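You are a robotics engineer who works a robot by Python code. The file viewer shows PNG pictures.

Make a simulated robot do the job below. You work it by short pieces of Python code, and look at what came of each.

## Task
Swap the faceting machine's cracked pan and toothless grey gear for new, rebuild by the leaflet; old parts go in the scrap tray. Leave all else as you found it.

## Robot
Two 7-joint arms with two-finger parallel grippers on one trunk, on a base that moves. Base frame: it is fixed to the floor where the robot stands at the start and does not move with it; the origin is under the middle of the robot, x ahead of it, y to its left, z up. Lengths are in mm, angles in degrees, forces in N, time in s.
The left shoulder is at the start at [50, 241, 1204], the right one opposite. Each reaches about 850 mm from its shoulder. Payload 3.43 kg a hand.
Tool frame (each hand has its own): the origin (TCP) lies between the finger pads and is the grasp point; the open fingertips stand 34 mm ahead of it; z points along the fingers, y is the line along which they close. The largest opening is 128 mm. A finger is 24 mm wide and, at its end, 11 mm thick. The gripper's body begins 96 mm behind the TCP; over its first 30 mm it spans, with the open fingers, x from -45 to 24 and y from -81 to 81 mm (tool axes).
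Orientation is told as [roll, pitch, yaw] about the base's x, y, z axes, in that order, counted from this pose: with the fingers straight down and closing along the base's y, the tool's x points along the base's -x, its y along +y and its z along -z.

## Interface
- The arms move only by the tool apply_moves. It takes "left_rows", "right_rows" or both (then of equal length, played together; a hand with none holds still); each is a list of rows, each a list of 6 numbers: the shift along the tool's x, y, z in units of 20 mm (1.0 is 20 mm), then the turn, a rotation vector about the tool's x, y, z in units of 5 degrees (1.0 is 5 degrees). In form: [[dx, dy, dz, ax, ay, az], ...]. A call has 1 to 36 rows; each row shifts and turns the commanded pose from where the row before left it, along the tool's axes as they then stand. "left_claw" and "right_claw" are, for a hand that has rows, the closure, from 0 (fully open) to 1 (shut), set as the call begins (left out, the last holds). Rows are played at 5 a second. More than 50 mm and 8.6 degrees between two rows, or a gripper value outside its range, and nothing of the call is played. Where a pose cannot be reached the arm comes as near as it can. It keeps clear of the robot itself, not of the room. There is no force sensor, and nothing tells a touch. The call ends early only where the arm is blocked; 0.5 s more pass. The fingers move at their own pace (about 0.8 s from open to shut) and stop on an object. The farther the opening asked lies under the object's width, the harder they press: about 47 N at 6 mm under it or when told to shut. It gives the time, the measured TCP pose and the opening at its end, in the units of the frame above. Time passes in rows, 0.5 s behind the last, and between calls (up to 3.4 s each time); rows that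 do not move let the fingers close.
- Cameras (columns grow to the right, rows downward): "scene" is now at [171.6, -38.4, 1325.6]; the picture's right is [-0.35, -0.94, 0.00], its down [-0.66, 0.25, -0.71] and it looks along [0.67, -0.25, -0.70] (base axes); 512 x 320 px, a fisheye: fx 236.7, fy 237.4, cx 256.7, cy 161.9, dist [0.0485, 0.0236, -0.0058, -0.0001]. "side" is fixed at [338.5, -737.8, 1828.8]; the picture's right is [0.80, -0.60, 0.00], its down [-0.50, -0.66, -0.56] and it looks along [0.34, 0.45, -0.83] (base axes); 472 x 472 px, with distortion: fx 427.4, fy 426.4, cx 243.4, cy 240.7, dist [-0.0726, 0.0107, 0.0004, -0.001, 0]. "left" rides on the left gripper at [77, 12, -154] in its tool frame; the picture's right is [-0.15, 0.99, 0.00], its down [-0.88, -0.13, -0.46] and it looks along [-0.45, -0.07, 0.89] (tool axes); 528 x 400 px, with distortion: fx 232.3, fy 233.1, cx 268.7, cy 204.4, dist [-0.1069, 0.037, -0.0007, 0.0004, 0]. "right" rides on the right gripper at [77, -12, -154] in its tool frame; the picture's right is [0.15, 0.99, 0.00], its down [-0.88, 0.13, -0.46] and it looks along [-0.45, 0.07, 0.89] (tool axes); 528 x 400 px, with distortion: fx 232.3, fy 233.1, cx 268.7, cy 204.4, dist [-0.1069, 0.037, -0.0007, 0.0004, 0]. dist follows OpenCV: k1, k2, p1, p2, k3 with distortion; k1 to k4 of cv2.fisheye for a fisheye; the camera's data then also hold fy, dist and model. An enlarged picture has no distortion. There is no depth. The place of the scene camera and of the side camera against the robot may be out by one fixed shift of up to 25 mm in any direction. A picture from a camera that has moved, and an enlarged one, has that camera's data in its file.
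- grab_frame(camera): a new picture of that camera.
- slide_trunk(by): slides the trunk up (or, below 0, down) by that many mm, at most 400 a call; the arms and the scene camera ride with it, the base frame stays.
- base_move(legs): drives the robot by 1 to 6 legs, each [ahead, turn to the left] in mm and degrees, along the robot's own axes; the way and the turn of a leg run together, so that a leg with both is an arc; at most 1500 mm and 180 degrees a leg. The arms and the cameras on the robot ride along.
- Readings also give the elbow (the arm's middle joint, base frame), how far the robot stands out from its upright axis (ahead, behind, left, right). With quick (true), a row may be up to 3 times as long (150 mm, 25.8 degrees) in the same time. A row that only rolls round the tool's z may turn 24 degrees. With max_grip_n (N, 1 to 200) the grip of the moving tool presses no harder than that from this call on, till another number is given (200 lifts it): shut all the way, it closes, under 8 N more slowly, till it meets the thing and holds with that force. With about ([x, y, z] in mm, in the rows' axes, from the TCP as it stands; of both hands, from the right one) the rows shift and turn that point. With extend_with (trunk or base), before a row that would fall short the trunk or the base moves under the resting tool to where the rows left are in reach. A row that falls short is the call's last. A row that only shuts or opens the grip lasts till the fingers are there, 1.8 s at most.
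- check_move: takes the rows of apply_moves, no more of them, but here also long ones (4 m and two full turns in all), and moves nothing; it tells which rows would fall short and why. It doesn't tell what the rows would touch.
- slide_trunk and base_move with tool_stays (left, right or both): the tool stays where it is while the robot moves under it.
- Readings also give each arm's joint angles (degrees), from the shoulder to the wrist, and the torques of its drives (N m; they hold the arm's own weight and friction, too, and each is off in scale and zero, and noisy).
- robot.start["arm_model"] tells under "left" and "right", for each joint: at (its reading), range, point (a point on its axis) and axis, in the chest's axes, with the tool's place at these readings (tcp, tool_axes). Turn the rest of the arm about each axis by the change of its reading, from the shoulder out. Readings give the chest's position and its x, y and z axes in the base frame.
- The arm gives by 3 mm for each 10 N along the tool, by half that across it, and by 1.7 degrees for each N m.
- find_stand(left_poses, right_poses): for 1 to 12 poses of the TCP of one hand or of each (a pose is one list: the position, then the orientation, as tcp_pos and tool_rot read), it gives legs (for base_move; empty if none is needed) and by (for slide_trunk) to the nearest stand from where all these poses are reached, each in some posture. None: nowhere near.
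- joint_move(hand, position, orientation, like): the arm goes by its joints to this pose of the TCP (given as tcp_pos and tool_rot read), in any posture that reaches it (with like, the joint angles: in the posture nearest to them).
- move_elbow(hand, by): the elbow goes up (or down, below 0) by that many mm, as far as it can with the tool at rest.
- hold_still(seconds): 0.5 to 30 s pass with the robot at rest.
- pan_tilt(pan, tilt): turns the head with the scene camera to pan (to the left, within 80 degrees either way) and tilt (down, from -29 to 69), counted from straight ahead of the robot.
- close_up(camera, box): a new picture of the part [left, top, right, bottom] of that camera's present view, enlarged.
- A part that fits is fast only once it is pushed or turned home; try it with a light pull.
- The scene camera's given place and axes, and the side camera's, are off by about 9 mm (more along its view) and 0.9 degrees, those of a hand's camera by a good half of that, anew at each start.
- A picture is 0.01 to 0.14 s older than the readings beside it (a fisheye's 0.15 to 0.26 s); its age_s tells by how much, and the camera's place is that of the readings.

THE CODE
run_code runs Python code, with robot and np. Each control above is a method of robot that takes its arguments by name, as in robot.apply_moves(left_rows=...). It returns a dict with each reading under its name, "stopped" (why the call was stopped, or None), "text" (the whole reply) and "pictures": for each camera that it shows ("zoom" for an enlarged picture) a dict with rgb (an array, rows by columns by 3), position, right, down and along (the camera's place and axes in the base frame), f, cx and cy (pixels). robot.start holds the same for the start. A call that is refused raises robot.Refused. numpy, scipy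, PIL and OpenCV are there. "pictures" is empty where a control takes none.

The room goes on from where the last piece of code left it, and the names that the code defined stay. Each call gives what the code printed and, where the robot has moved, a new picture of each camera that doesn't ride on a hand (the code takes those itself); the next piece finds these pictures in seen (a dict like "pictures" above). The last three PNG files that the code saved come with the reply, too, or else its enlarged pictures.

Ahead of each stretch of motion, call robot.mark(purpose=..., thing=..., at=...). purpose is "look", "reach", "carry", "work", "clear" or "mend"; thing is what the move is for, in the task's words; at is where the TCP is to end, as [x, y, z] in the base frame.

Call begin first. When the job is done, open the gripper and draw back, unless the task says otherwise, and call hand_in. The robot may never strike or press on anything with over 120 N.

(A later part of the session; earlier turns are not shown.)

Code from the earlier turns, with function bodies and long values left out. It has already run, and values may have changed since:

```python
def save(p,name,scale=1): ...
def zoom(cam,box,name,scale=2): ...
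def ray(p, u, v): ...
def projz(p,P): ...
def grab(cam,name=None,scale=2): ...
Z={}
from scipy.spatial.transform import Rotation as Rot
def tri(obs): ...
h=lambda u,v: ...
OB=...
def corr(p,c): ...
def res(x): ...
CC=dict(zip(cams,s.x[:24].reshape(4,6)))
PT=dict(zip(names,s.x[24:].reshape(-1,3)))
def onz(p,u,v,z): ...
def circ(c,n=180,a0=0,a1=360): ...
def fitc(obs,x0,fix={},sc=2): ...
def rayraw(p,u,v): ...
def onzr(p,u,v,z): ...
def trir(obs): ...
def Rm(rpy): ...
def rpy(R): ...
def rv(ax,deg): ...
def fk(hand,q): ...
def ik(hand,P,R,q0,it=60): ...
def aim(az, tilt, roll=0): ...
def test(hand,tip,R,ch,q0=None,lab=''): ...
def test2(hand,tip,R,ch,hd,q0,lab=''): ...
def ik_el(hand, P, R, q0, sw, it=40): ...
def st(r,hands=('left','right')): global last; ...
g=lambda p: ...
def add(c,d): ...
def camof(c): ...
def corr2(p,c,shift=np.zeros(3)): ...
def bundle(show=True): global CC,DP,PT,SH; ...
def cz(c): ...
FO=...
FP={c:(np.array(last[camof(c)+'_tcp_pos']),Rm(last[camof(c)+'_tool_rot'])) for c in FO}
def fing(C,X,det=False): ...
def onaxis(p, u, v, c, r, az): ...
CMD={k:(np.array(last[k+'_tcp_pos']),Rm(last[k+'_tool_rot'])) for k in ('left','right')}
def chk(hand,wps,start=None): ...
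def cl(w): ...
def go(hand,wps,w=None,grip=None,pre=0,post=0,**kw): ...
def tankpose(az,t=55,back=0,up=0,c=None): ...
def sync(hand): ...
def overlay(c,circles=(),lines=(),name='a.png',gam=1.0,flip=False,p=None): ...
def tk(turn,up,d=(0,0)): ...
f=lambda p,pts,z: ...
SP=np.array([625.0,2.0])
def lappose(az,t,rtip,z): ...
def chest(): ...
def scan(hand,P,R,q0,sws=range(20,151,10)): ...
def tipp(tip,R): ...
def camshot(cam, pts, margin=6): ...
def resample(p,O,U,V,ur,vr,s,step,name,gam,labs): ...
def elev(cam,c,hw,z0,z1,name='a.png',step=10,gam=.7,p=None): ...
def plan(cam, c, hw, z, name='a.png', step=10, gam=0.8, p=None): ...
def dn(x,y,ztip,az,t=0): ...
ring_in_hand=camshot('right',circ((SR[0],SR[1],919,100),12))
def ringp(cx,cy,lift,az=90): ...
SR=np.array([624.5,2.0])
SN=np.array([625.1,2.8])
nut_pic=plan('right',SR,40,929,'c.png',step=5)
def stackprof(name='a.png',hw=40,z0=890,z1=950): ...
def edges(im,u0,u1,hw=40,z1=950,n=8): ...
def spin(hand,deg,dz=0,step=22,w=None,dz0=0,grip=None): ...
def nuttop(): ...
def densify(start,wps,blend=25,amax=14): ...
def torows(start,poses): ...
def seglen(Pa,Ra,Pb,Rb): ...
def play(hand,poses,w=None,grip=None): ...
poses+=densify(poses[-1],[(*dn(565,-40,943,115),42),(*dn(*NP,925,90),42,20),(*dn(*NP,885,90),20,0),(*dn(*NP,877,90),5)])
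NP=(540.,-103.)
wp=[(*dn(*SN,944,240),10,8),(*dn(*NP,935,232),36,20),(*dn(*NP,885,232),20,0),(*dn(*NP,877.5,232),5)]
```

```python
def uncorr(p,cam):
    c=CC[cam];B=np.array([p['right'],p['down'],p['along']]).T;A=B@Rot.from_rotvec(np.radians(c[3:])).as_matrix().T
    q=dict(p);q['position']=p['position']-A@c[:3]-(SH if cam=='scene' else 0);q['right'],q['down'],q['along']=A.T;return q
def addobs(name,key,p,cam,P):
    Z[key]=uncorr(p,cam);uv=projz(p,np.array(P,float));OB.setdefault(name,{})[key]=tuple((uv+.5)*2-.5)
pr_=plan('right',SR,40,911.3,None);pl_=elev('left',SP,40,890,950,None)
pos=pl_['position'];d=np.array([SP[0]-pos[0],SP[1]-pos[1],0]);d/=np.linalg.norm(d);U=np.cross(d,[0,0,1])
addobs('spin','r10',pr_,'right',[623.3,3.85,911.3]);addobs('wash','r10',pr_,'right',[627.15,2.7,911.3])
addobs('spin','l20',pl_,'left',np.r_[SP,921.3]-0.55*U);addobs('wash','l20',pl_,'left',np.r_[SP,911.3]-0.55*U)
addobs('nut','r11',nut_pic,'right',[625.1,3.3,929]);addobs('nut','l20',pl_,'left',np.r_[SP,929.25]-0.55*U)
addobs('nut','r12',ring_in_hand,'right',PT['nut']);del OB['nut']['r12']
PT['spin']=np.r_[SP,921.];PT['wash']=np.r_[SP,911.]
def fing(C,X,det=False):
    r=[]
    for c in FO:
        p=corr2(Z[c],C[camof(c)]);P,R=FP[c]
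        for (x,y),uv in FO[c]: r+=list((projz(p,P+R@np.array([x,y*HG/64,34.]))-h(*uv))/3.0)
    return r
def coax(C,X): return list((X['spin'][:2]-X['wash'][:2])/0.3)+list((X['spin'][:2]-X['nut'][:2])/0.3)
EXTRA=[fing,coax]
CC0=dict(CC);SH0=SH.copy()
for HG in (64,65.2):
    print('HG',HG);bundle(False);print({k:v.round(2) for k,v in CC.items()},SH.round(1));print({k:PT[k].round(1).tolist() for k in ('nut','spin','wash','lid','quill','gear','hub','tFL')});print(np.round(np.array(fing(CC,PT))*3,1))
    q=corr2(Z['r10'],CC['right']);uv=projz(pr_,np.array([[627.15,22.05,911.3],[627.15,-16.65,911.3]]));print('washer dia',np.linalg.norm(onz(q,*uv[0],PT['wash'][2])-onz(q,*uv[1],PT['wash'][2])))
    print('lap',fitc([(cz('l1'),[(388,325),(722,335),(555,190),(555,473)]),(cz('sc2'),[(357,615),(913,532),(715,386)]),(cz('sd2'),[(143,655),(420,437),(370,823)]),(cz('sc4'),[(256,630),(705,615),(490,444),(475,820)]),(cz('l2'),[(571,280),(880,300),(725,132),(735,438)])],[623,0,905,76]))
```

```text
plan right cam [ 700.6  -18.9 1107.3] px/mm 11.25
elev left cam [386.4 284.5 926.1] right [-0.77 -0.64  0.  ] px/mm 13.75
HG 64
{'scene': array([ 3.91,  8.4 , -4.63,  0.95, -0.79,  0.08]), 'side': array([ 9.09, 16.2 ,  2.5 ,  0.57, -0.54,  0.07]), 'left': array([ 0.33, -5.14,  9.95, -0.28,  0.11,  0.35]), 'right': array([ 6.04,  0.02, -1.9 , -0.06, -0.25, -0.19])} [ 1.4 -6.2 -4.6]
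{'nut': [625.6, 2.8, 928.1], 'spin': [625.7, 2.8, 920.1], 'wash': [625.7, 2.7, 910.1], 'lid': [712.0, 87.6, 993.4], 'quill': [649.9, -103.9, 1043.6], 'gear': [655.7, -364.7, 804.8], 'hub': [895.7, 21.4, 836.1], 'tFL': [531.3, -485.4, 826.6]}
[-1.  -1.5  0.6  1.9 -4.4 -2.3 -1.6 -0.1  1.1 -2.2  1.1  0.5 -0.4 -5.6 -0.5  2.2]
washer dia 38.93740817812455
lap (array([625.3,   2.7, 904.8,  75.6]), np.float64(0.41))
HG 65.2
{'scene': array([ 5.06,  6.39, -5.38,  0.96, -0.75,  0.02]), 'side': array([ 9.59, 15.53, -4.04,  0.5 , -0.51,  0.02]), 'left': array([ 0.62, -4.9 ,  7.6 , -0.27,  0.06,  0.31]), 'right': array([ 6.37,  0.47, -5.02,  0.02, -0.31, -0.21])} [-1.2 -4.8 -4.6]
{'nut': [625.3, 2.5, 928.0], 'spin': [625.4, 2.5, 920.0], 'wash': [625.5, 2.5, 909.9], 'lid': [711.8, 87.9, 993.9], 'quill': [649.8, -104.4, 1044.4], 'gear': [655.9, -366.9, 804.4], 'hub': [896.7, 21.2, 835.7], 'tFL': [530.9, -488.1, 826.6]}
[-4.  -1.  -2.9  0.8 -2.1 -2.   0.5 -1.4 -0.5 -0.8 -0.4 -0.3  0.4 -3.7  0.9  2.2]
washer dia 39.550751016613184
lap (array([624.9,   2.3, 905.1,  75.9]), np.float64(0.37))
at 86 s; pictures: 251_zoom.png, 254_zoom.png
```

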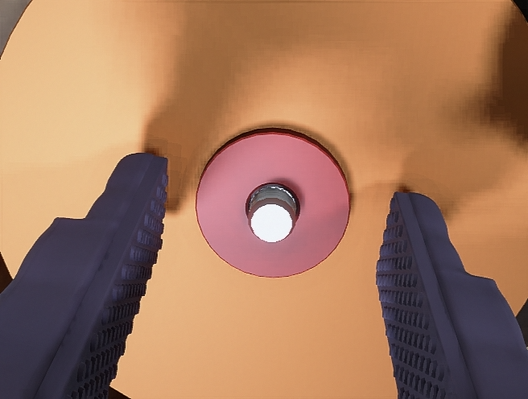

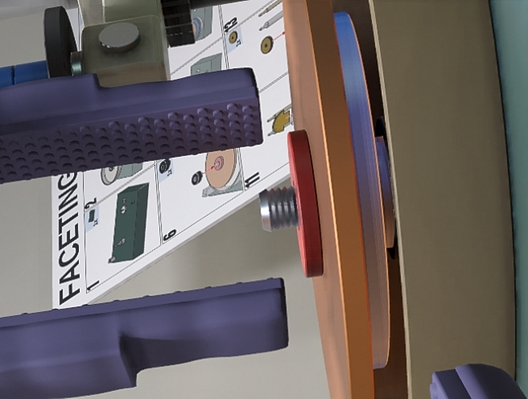

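```python
SP=np.array([625.4,2.5]);SR=SP.copy()
r=go('right',[(*dn(*SN,905.6,160),5)])
p=elev('left',SP,50,890,950,'a.png',step=5)
r=go('right',[],w=0,post=1)
wash_home=CMD['right']
p=elev('left',SP,50,890,950,'b.png',step=5)
wash_pic=plan('right',SR,40,910,'c.png',step=5)
```

```text
right [624.0, 2.1, 940.2] [-0.4, 0.1, 160.1] w 54.2 q [97, 20, -103, 103, 94, -78, -74] el [582.3, -291.6, 1234.3]
t 87.2 base [214.7, 8.4, 4.4] chest [214.0, 8.1, 1203.1]
  cmd [625.1   2.8 939.6] err [-1.1 -0.7  0.6] [ 0.34 -0.23  0.1 ] tq [12.48, -0.47, 5.89, -0.01, -0.14, 0.05, 0.06]
elev left cam [384.7 285.9 925.7] right [-0.77 -0.64  0.  ] px/mm 11.0
right [624.2, 2.6, 940.4] [-0.5, 0.3, 160.2] w 37.9 q [97, 20, -103, 103, 94, -78, -74] el [582.3, -291.6, 1234.3]
t 88.2 base [214.7, 8.4, 4.4] chest [214.0, 8.2, 1203.1]
  cmd [625.1   2.8 939.6] err [-0.9 -0.2  0.8] [ 0.37 -0.45  0.2 ] tq [12.19, 0.33, 5.72, 0.61, -0.05, -0.15, 0.08]
elev left cam [384.7 286.  925.6] right [-0.77 -0.64  0.  ] px/mm 11.0
plan right cam [ 700.8  -19.5 1100.2] px/mm 11.25
at 88 s; pictures: scene, side, a.png, b.png, c.png
```

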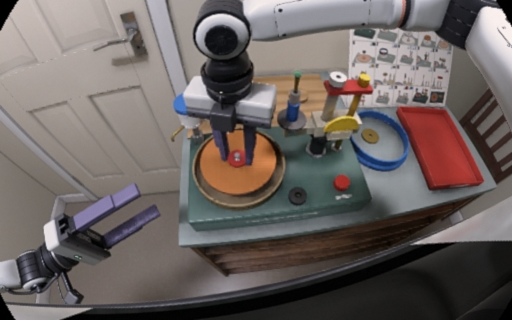

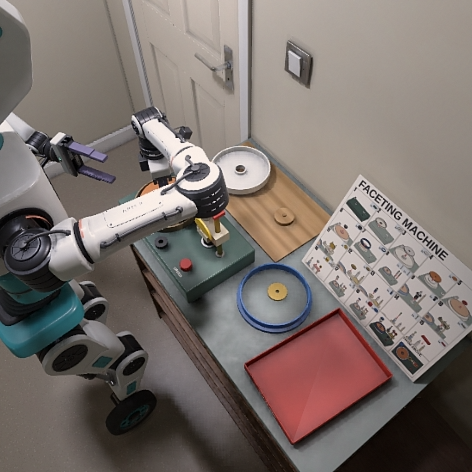

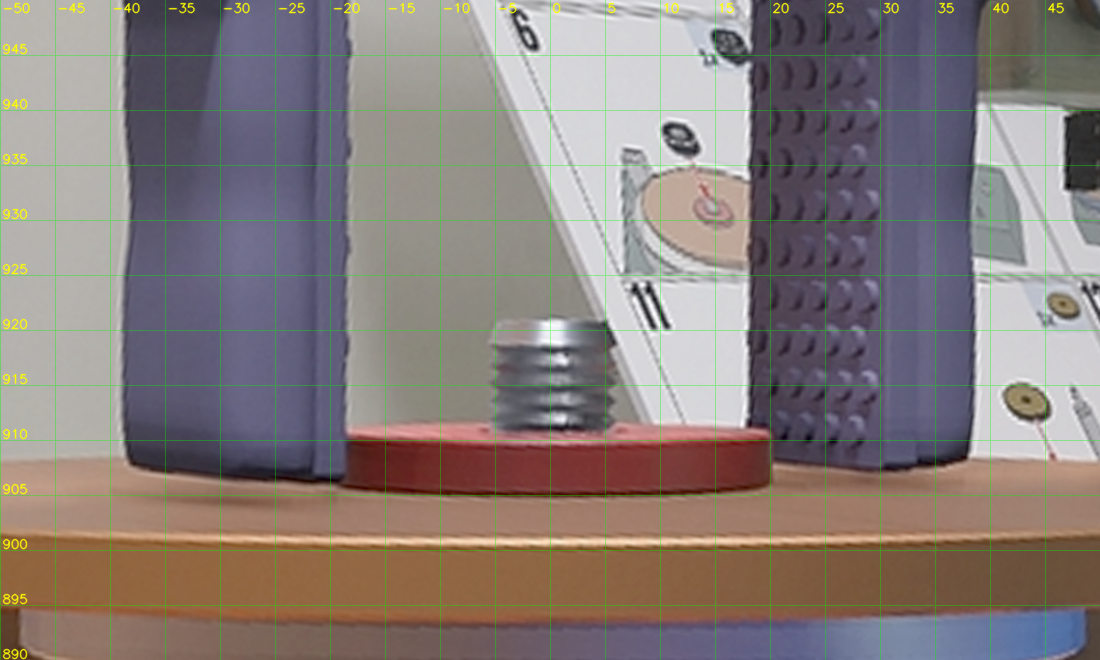

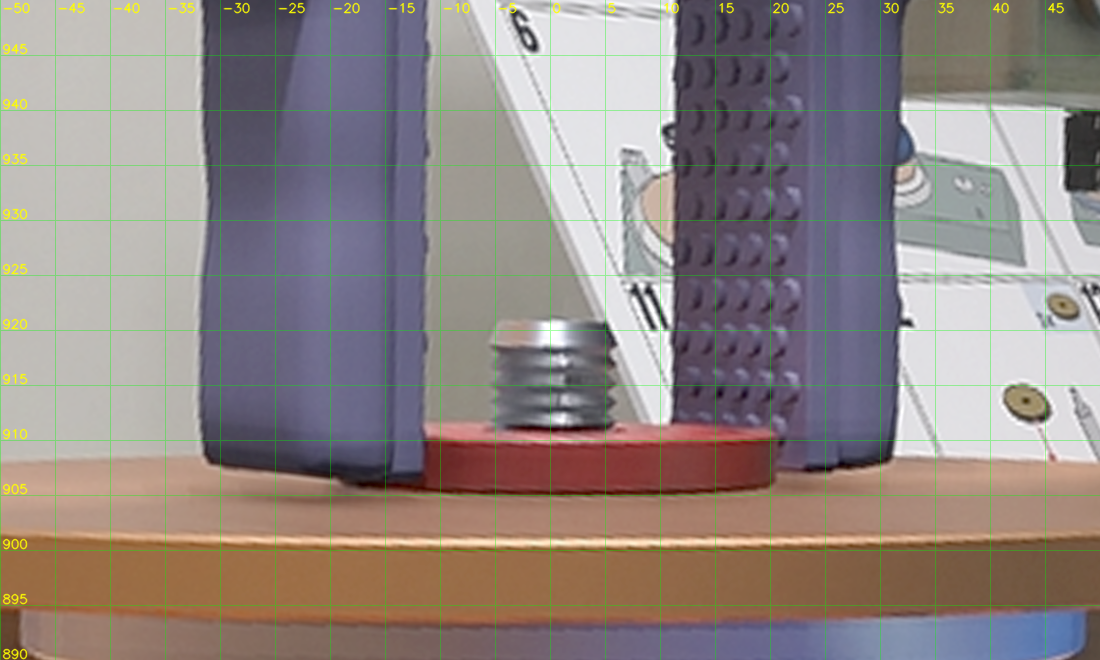

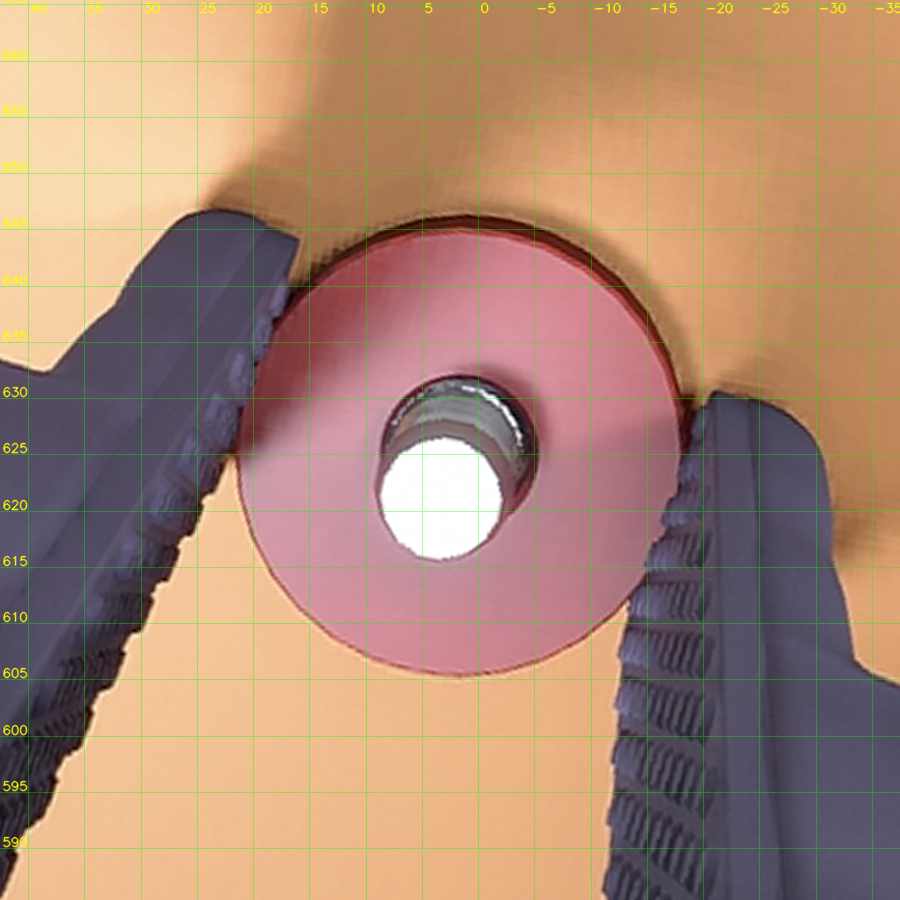

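```python
WP=(543.,-152.)
robot.mark(purpose='carry',thing='red washer',at=dn(*WP,871,90)[0].round(1).tolist())
wp=[(*dn(*SN,925,160),6,3),(*dn(*SN,938,158),12,8),(*dn(560,-50,938,125),42),(*dn(*WP,920,90),42,18),(*dn(*WP,880,90),20,0),(*dn(*WP,872.5,90),5)]
r=go('right',wp)
p=elev('left',WP,45,855,915,'a.png',step=5)
p=plan('right',WP,60,875,'b.png',step=5)
p=elev('left',SP,110,870,935,'c.png',step=5)
```

```text
right [542.7, -154.0, 908.2] [0.0, 0.3, 90.5] w 37.9 q [98, 50, -114, 133, 82, -74, -3] el [506.4, -438.1, 1233.0]
t 92.4 base [214.7, 8.4, 4.4] chest [213.8, 8.5, 1204.7]
  cmd [ 543.  -152.   906.5] err [-0.3 -2.   1.7] [-0.3 -0.   0.5] tq [8.89, -0.53, 4.12, 1.18, -0.18, 0.11, 0.1]
elev left cam [384.7 285.9 925.6] right [-0.94 -0.34  0.  ] px/mm 12.22
plan right cam [ 550.2 -232.  1065.8] px/mm 7.5
elev left cam [384.7 285.9 925.6] right [-0.77 -0.64  0.  ] px/mm 5.0
at 92 s; pictures: scene, side, a.png, b.png, c.png
```

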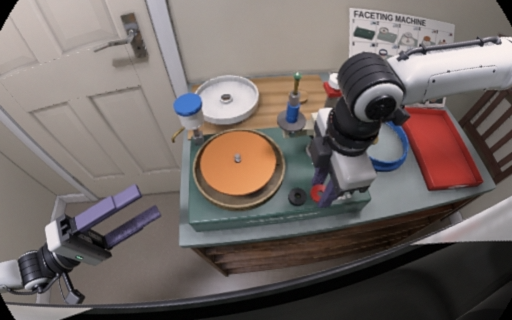

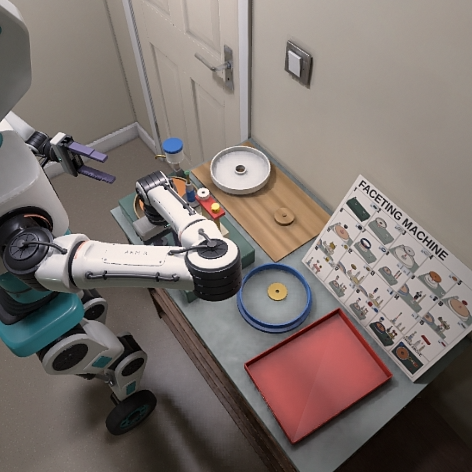

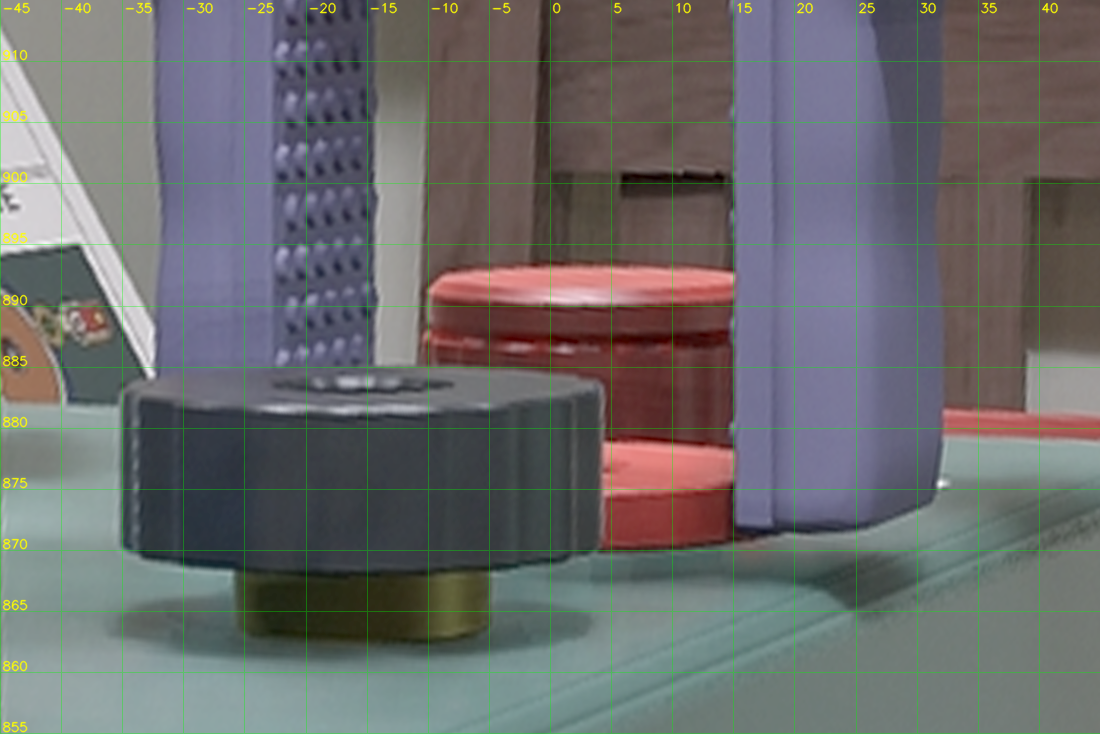

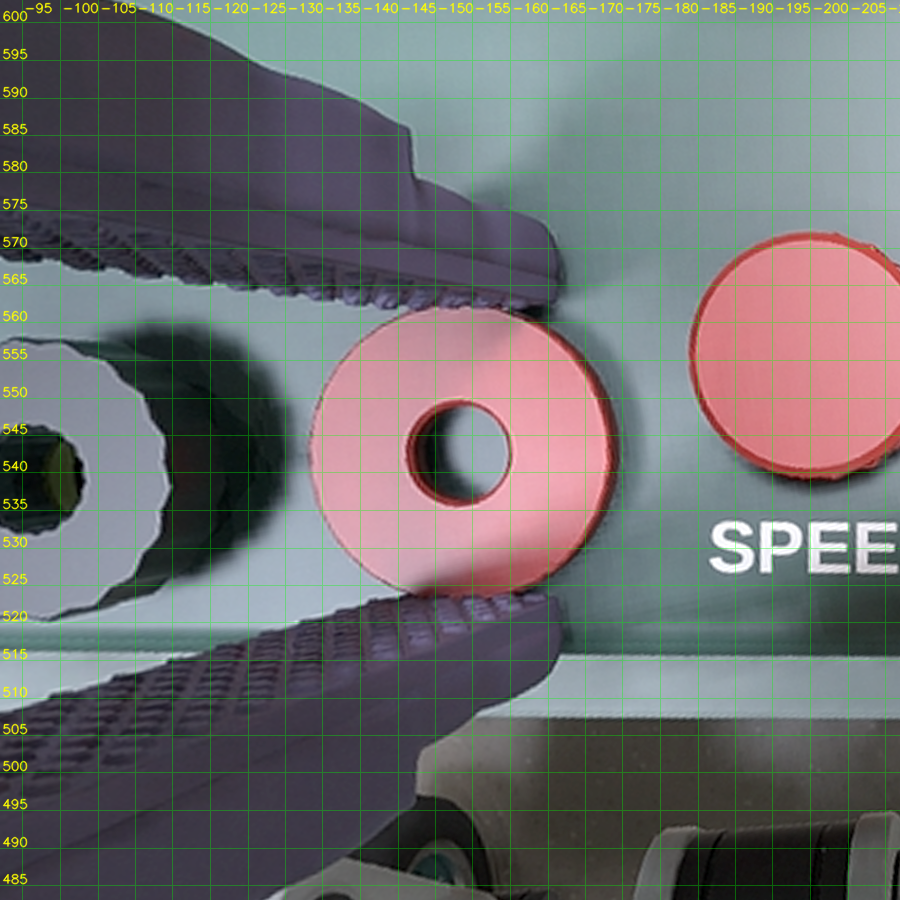

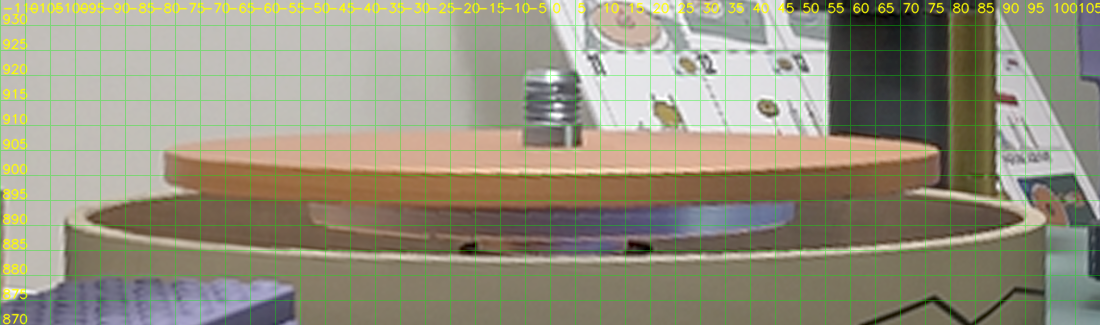

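```python
r=go('right',[(*dn(*WP,869.6,90),3)])
WPARK=CMD['right']
robot.mark(purpose='clear',thing='red washer',at=dn(548,-120,945,70)[0].round(1).tolist())
r=go('right',[(*dn(*WP,915,90),22,18),(*dn(548,-120,945,70),36)],w=54,pre=2)
p=plan('scene',SP,110,894.5,'a.png')
p=plan('right',SP,110,894.5,'b.png')
pe=elev('left',SP,110,870,935,'c.png',step=10)
```

```text
right [543.2, -153.3, 905.4] [-0.1, 0.3, 90.6] w 37.9 q [98, 50, -114, 133, 82, -74, -3] el [510.2, -437.7, 1225.2]
t 92.8 base [214.7, 8.4, 4.4] chest [213.6, 8.5, 1204.8]
  cmd [ 543.  -152.   903.6] err [ 0.2 -1.3  1.8] [-0.3 -0.1  0.6] tq [8.61, -1.2, 3.99, 1.27, -0.22, 0.13, 0.15]
right [547.9, -121.8, 980.5] [-0.1, 0.3, 70.4] w 53.8 q [107, 45, -106, 132, 97, -80, 18] el [521.1, -416.9, 1268.5]
t 95.3 base [214.7, 8.4, 4.4] chest [215.0, 8.5, 1205.2]
  cmd [ 548. -120.  979.] err [-0.1 -1.8  1.5] [-0.32  0.01  0.4 ] tq [9.2, -1.1, 4.99, -0.64, -0.07, 0.0, -0.01]
plan scene cam [ 361.7   -6.7 1299.7] px/mm 4.09
plan right cam [ 526.8 -198.3 1138.9] px/mm 4.09
elev left cam [384.7 285.9 925.7] right [-0.77 -0.64  0.  ] px/mm 5.0
at 95 s; pictures: scene, side, a.png, b.png, c.png
```

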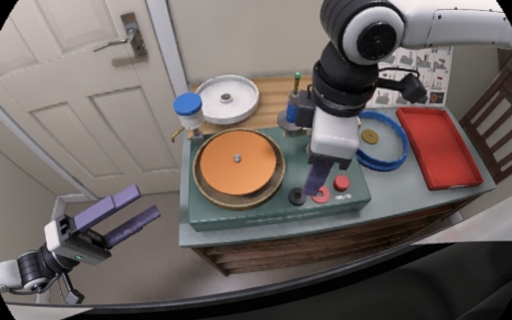

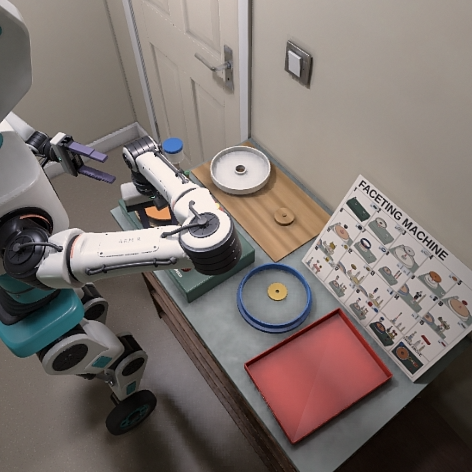

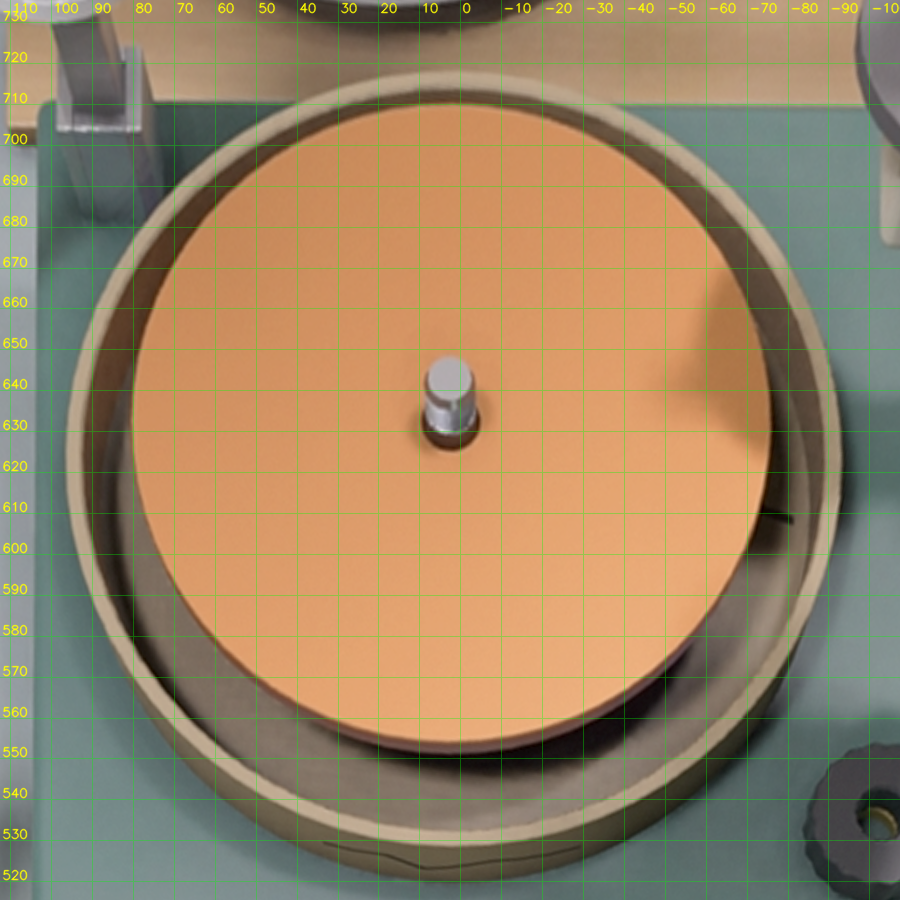

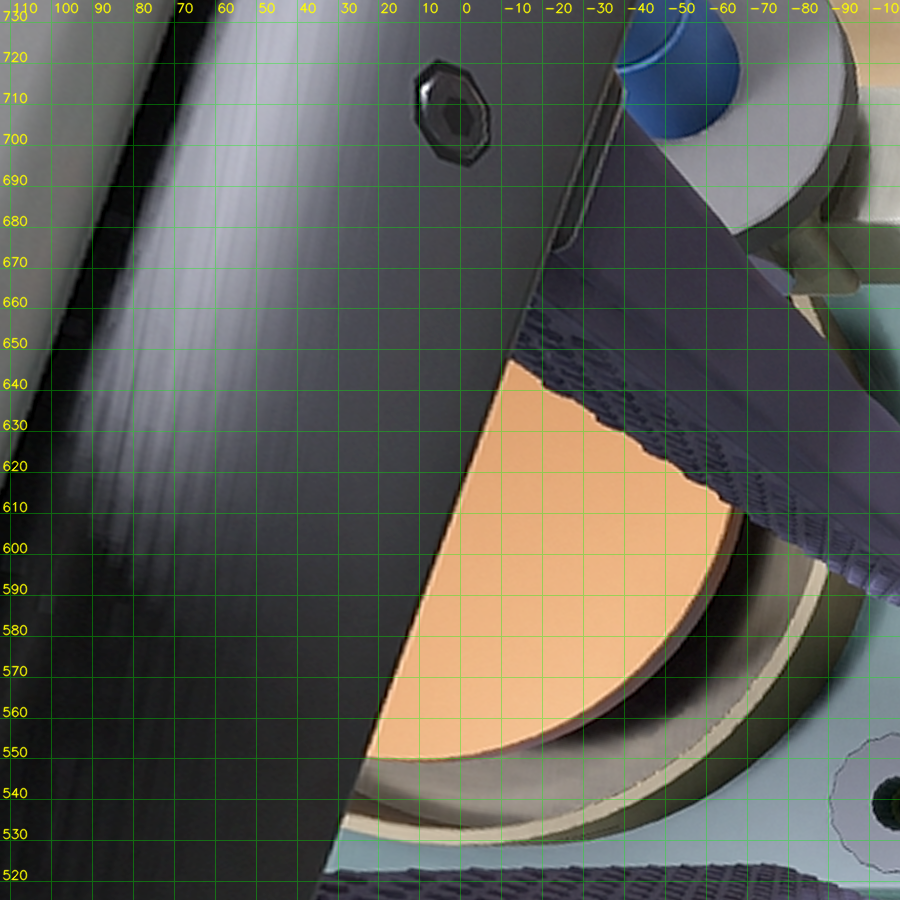

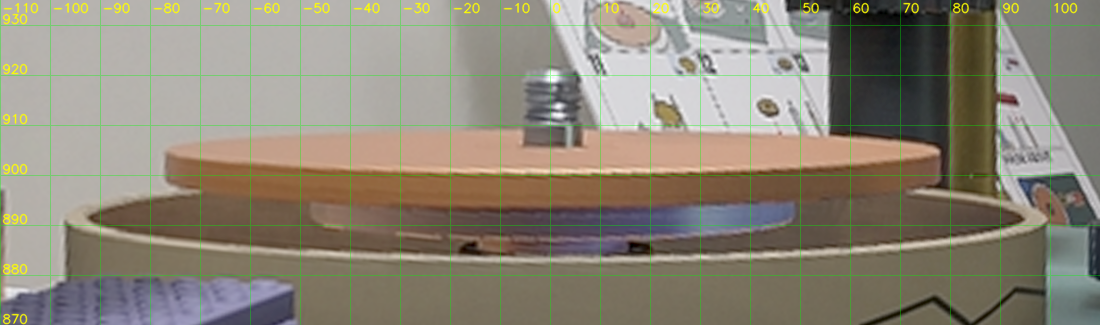

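```python
ZL=899.8;ZRIM=894.1;RIN=90.6
def lp(az,th,r,z,w,lat=0):
    # pose for the lower pad's tip at radius r, height z, fingers pitched th below level, opening w
    R=aim(az,90-th,-90);u=np.array([np.cos(np.radians(az)),np.sin(np.radians(az)),0]);n=np.sin(np.radians(th))*u+np.cos(np.radians(th))*np.array([0,0,1.])
    return np.r_[SP,z]-r*u+lat*np.cross([0,0,1.],u)-34*R[:,2]+w/2*n,R
def along(th,d,gap):
    # pad tip d past the lap's lower edge, pad face 'gap' below that edge
    c,s=np.cos(np.radians(th)),np.sin(np.radians(th));return 76-d*c+gap*s,ZL-d*s-gap*c
def onrim(th,r,cl_=1.3,T=11):
    # height of the pad tip at radius r with the finger's back cl_ over the rim's inner corner
    c,s=np.cos(np.radians(th)),np.sin(np.radians(th));return r,ZRIM+(T+cl_)/c-(RIN-r)*s/c
W=17
seq=[(35,*along(35,-25,1.2)),(35,*along(35,6,1.2)),(28,*onrim(28,68.5)),(20,*onrim(20,65.5)),(11,*onrim(11,62.5)),(3,*onrim(3,60))]
for th,r_,z_ in seq: print(th,round(r_,1),round(z_,1),'lap edge lifted',round(z_+(76-r_)*np.tan(np.radians(th))-ZL,1),'upper tip over lap',round(z_+W*np.cos(np.radians(th))-5.6-max(ZL,z_+(76-r_)*np.tan(np.radians(th))),1))
for az in (-50,-56,-62,-70,-78):
    print(az);chk('left',[lp(az,15,150,935,W)]+[lp(az,*s,W) for s in seq]+[lp(az,0,60,930,5.5),lp(az,0,130,932,5.5),lp(az,0,300,935,5.5)])
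```

```text
35 97.2 913.2 lap edge lifted -1.5 upper tip over lap 21.7
35 71.8 895.4 lap edge lifted -1.5 upper tip over lap 3.9
28 68.5 896.3 lap edge lifted 0.5 upper tip over lap 5.4
20 65.5 898.1 lap edge lifted 2.1 upper tip over lap 6.6
11 62.5 901.2 lap edge lifted 4.0 upper tip over lap 8.5
3 60 904.8 lap edge lifted 5.9 upper tip over lap 10.5
-50
left hand would fall short: row 2 (row 2: joint 4 at its end (1 is at the shoulder); short by 51.0 mm and 16.0 degrees; another posture of the arm reaches the last pose; with extend_with the robot looks for a place from which the rows are in reach)
-56
every row is in reach
-62
every row is in reach
-70
every row is in reach
-78
left hand would fall short: row 2 (row 2: joint 3, 5 at its end (1 is at the shoulder); short by 9.0 mm and 4.0 degrees; another posture of the arm reaches the last pose; with extend_with the robot looks for a place from which the rows are in reach)
at 95 s; pictures: scene, side
```

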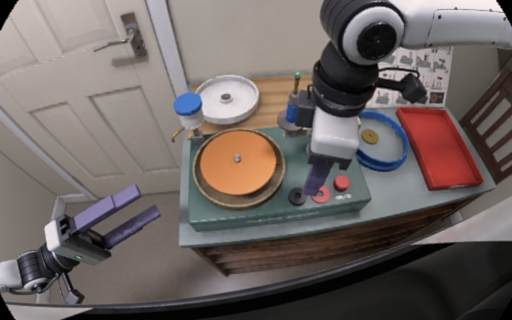

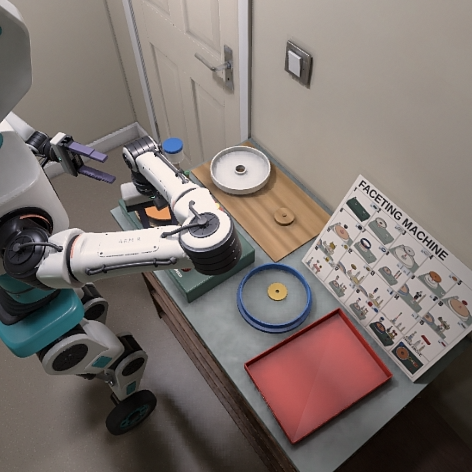

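```python
AL=-64
robot.mark(purpose='reach',thing='orange lap',at=lp(AL,*seq[-1],W)[0].round(1).tolist())
r=go('left',[(*lp(AL,18,145,935,W),36,40),(*lp(AL,35,*along(35,-35,1.2),W),30,10),(*lp(AL,35,*along(35,-18,1.2),W),10)],w=W)
uL=np.array([np.cos(np.radians(AL)),np.sin(np.radians(AL)),0])
def radial(cam,name='a.png',lat=0,r0=130,r1=40,z0=870,z1=950,gam=.7):
    # view on the vertical plane through the spindle along the left hand's approach
    O=np.r_[SP,0]+lat*np.cross([0,0,1.],uL);p=camshot(cam,[O-a*uL+[0,0,z] for a in (r0,r1) for z in (z0,z1)])
    resample(p,O,-uL,np.array([0,0,1.]),(r0,r1),(z1,z0),min(1100/abs(r0-r1),900/(z1-z0)),5,name,gam,None);return p
def lapmodel(cam,name,box=None):
    P=np.array(last['left_tcp_pos']);R=Rm(last['left_tool_rot']);w=last['left_width']
    c=np.r_[SP,900]-80*uL
    p=camshot(cam,[c+[a,b,z] for a in (-30,30) for b in (-30,30) for z in (-15,30)])
    lines=[[P+R@np.array(v) for v in [(12,w/2,-20),(12,w/2,34),(-12,w/2,34),(-12,w/2,-20)]],[P+R@np.array(v) for v in [(12,w/2+11,-10),(12,w/2+11,34),(12,w/2,34)]],[P+R@np.array(v) for v in [(12,-w/2,-20),(12,-w/2,34),(-12,-w/2,34)]]]
    overlay(None,[circ((*SP,ZL,76),60,70,160),circ((*SP,ZL+5.6,76),60,70,160),circ((SP[0]-1.4,SP[1]-.4,ZRIM,91),60,70,160),circ((SP[0]-1.4,SP[1]-.4,ZRIM,95),60,70,160)],lines,name,gam=.7,p=p);return p
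pa=lapmodel('left','a.png');pb=lapmodel('scene','b.png');pc=lapmodel('side','c.png')
```

```text
left [575.3, 102.7, 935.5] [-55.0, 0.2, 26.3] w 17.1 q [92, 62, -124, 133, -142, 13, -57] el [386.1, 529.8, 1200.5]
t 98.0 base [214.7, 8.4, 4.4] chest [214.1, 8.8, 1204.3]
  cmd [575.2 105.3 935.6] err [ 0.1 -2.6 -0.1] [-0.09  0.18  0.3 ] tq [7.81, -0.57, 5.13, 3.03, -0.2, -0.6, 0.04]
at 98 s; pictures: scene, side, a.png, b.png, c.png
```

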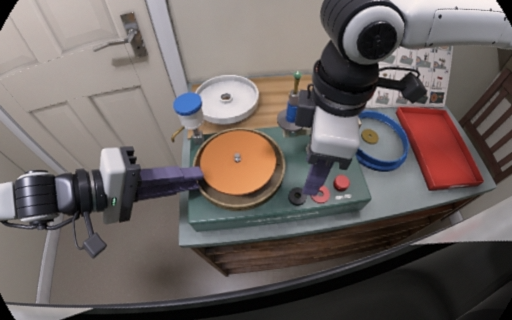

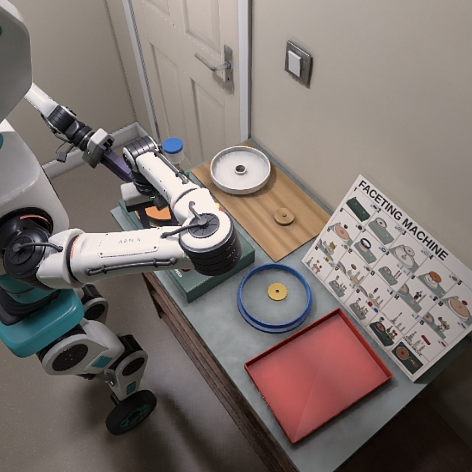

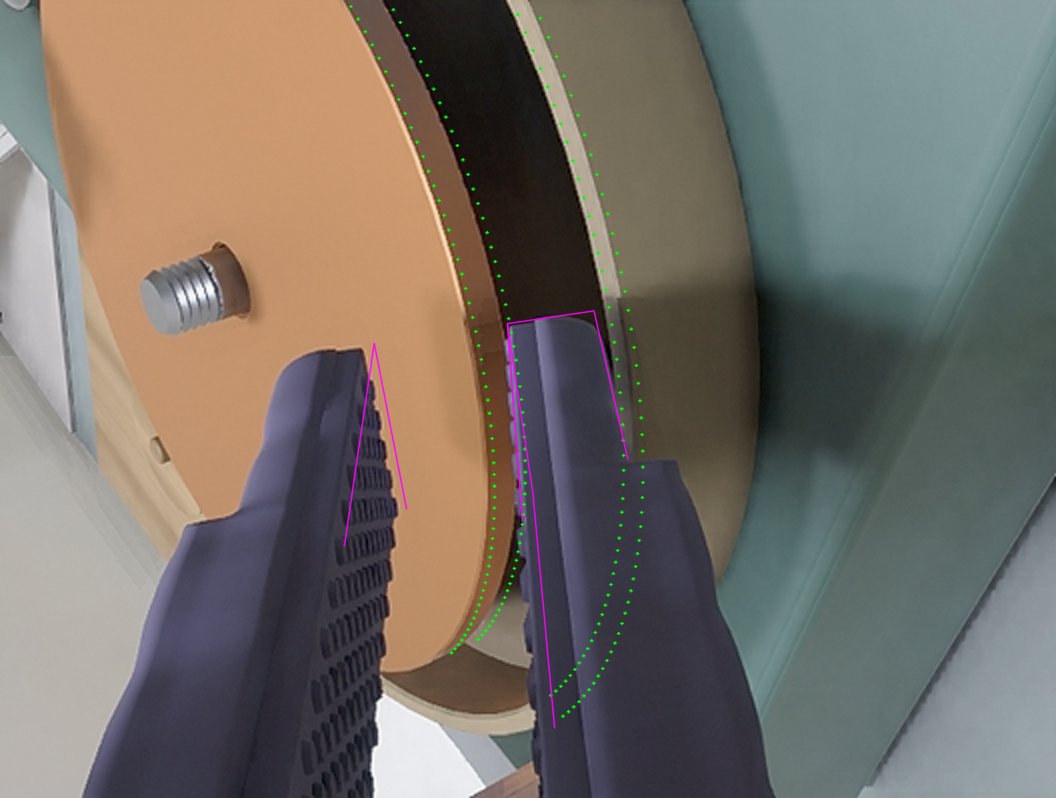

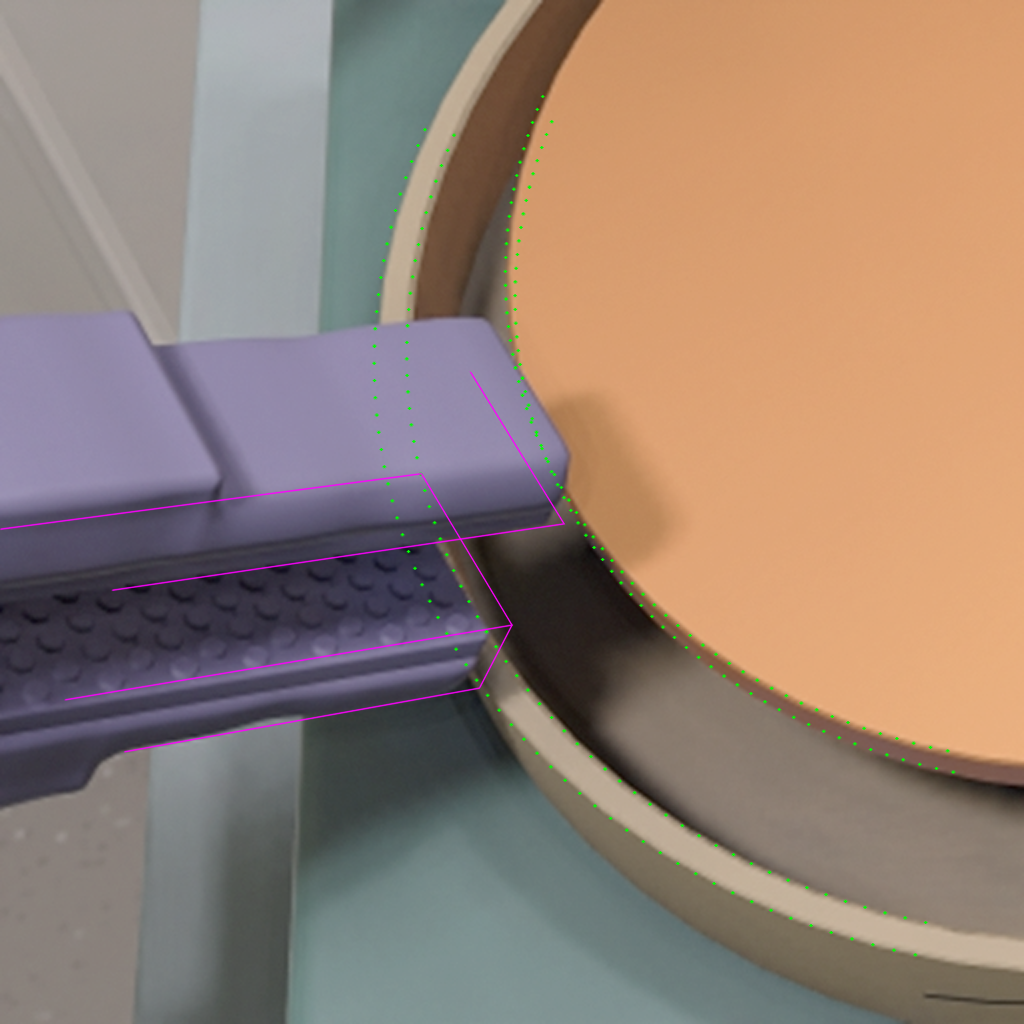

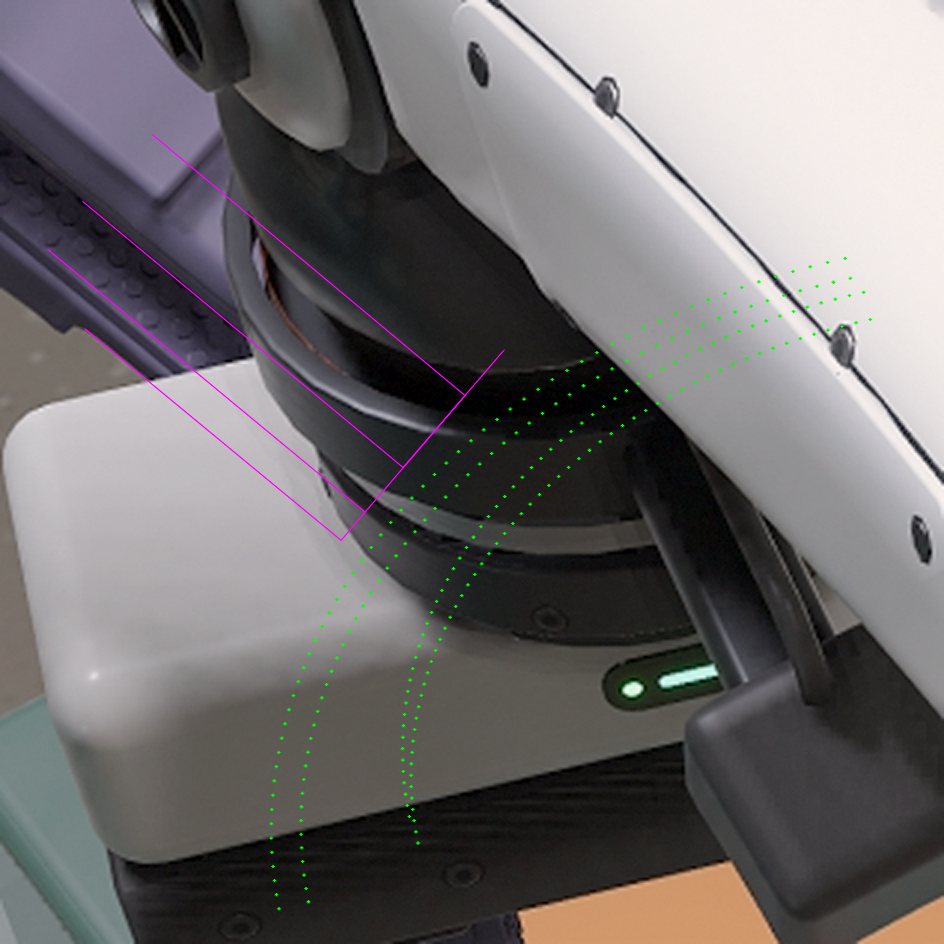

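```python
def padstate():
    P=np.array(last['left_tcp_pos']);R=Rm(last['left_tool_rot']);w=last['left_width'];T=P+R@np.array([0,w/2,34]);r_=-(T[:2]-SP)@uL[:2];th=np.degrees(np.arcsin(-R[2,2]));c,s=np.cos(np.radians(th)),np.sin(np.radians(th))
    print('pad tip r',round(r_,1),'z',round(T[2],1),'th',round(th,1),'lat',round((T[:2]-SP)@np.cross([0,0,1.],uL)[:2],1),'gap under lap',round(-(T[2]+(76-r_)*s/c-ZL)*c,1),'over rim',round((T[2]+(RIN-r_)*s/c-ZRIM)*c-11,1))
padstate()
r=go('left',[(*lp(AL,35,*along(35,-2,1.9),W),5)]);padstate()
pa=lapmodel('left','a.png');pb=lapmodel('scene','b.png')
```

```text
pad tip r 89.1 z 909.0 th 35.0 lat -1.1 gap under lap -0.0 over rim 2.1
left [580.1, 93.3, 926.6] [-55.0, 0.2, 26.3] w 17.1 q [85, 60, -118, 131, -142, 15, -58] el [390.9, 524.8, 1180.8]
t 99.2 base [214.7, 8.4, 4.4] chest [214.1, 8.8, 1204.8]
  cmd [580.8  93.9 925.9] err [-0.7 -0.6  0.7] [-0.09  0.18  0.3 ] tq [7.93, 0.7, 5.25, 3.02, -0.23, -0.71, 0.04]
pad tip r 78.5 z 900.1 th 35.0 lat -0.9 gap under lap 1.2 over rim 0.8
at 99 s; pictures: scene, side, a.png, b.png
```

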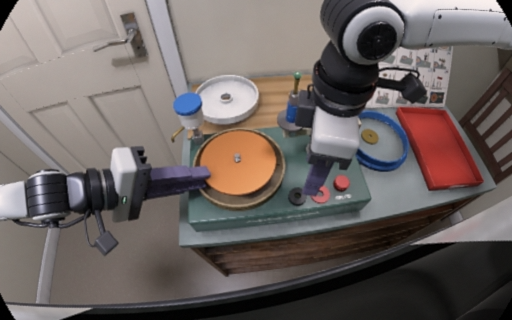

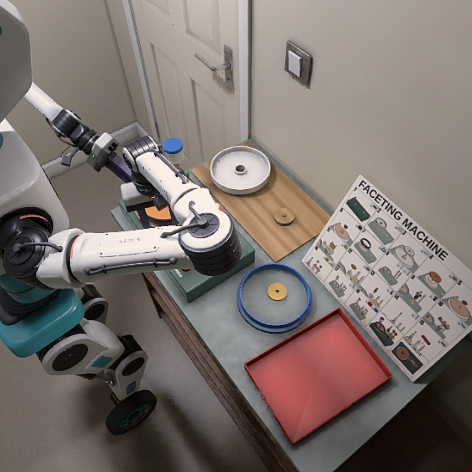

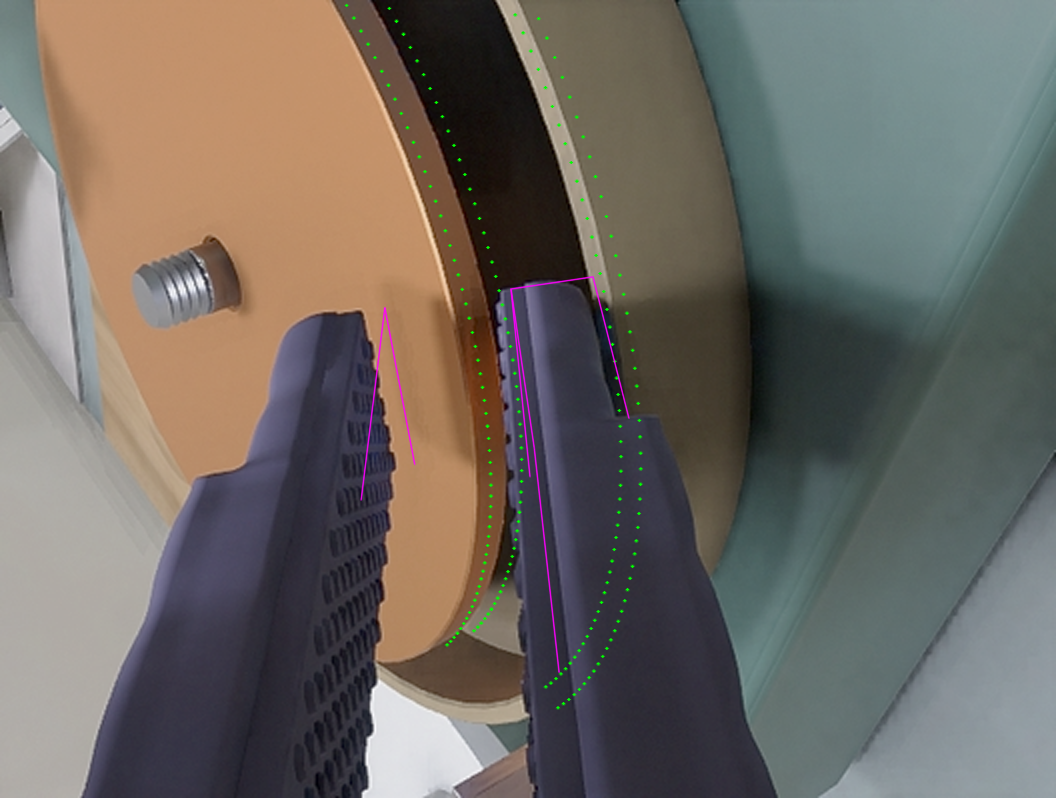

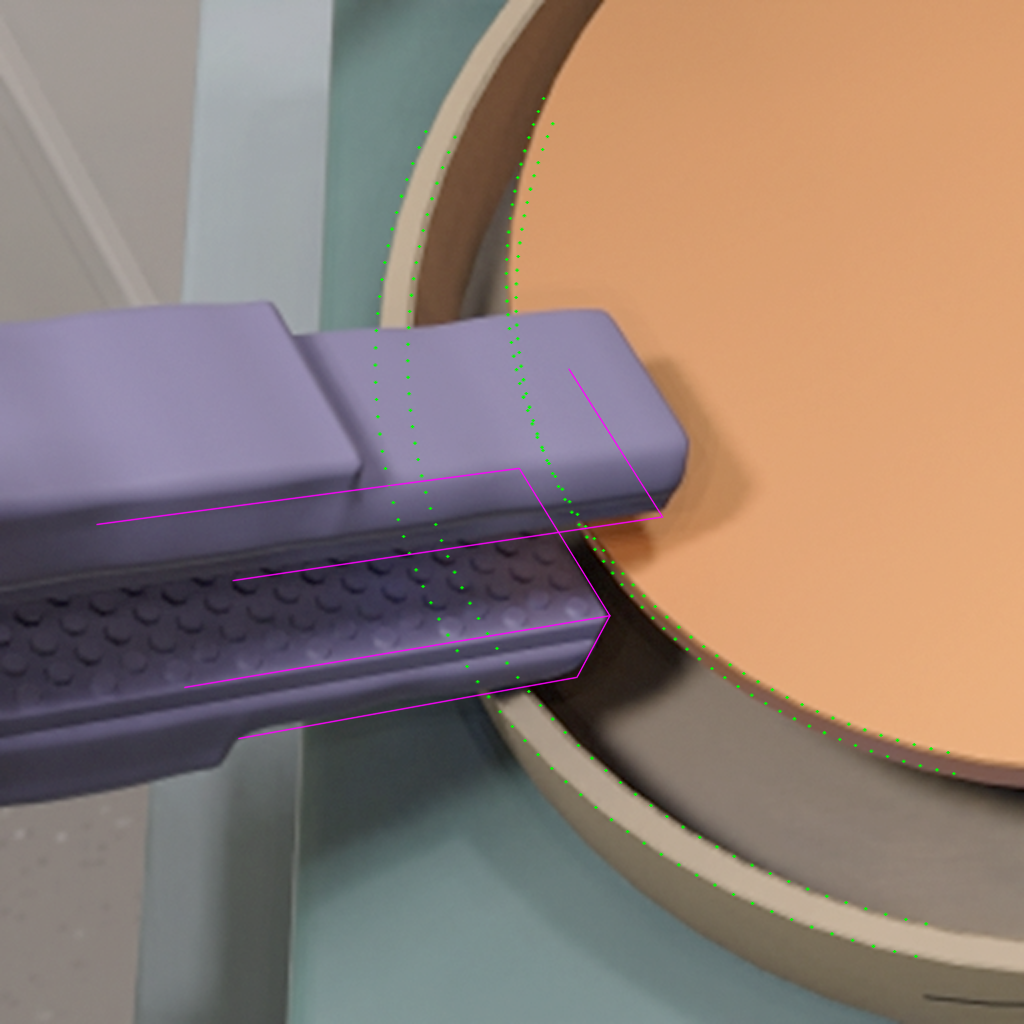

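```python
r=go('left',[(*lp(AL,35,*along(35,6.5,2.0),W),4)]);padstate()
pa=lapmodel('left','a.png')
P0=np.array(last['left_tcp_pos']);print(np.linalg.norm(P0-CMD['left'][0]))
if np.linalg.norm(P0-CMD['left'][0])<2.6:
    seq2=[(28,*onrim(28,68.5,1.0)),(20,*onrim(20,65.5,1.2)),(11,*onrim(11,62.5,1.4)),(3,*onrim(3,59.5,1.6))]
    r=go('left',[(*lp(AL,*s,W),22) for s in seq2]);padstate()
    pb=lapmodel('left','b.png');pc=lapmodel('scene','c.png')
```

```text
left [583.6, 87.4, 921.7] [-55.0, 0.2, 26.3] w 17.1 q [80, 59, -113, 130, -140, 17, -61] el [398.1, 524.3, 1169.9]
t 100.3 base [214.7, 8.4, 4.4] chest [214.1, 9.0, 1205.5]
  cmd [583.8  87.7 920.9] err [-0.2 -0.3  0.8] [-0.09  0.18  0.3 ] tq [8.07, 1.26, 5.2, 3.13, -0.22, -0.71, -0.01]
pad tip r 71.7 z 895.2 th 35.0 lat -0.3 gap under lap 1.3 over rim 0.7
0.8917050337088016
left [583.9, 87.0, 915.9] [-86.8, -0.2, 25.8] w 17.3 q [40, 60, -89, 114, -144, -24, -81] el [340.0, 519.2, 1072.7]
t 102.6 base [214.7, 8.4, 4.4] chest [214.0, 9.3, 1204.3]
  cmd [584.6  86.1 915.4] err [-0.7  0.9  0.5] [ 0.27 -0.09 -0.2 ] tq [7.59, 3.93, 5.49, 6.08, 0.17, -1.64, -0.03]
pad tip r 60.7 z 905.4 th 3.2 lat -0.3 gap under lap -6.4 over rim 1.9
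at 103 s; pictures: scene, side, a.png, b.png, c.png
```

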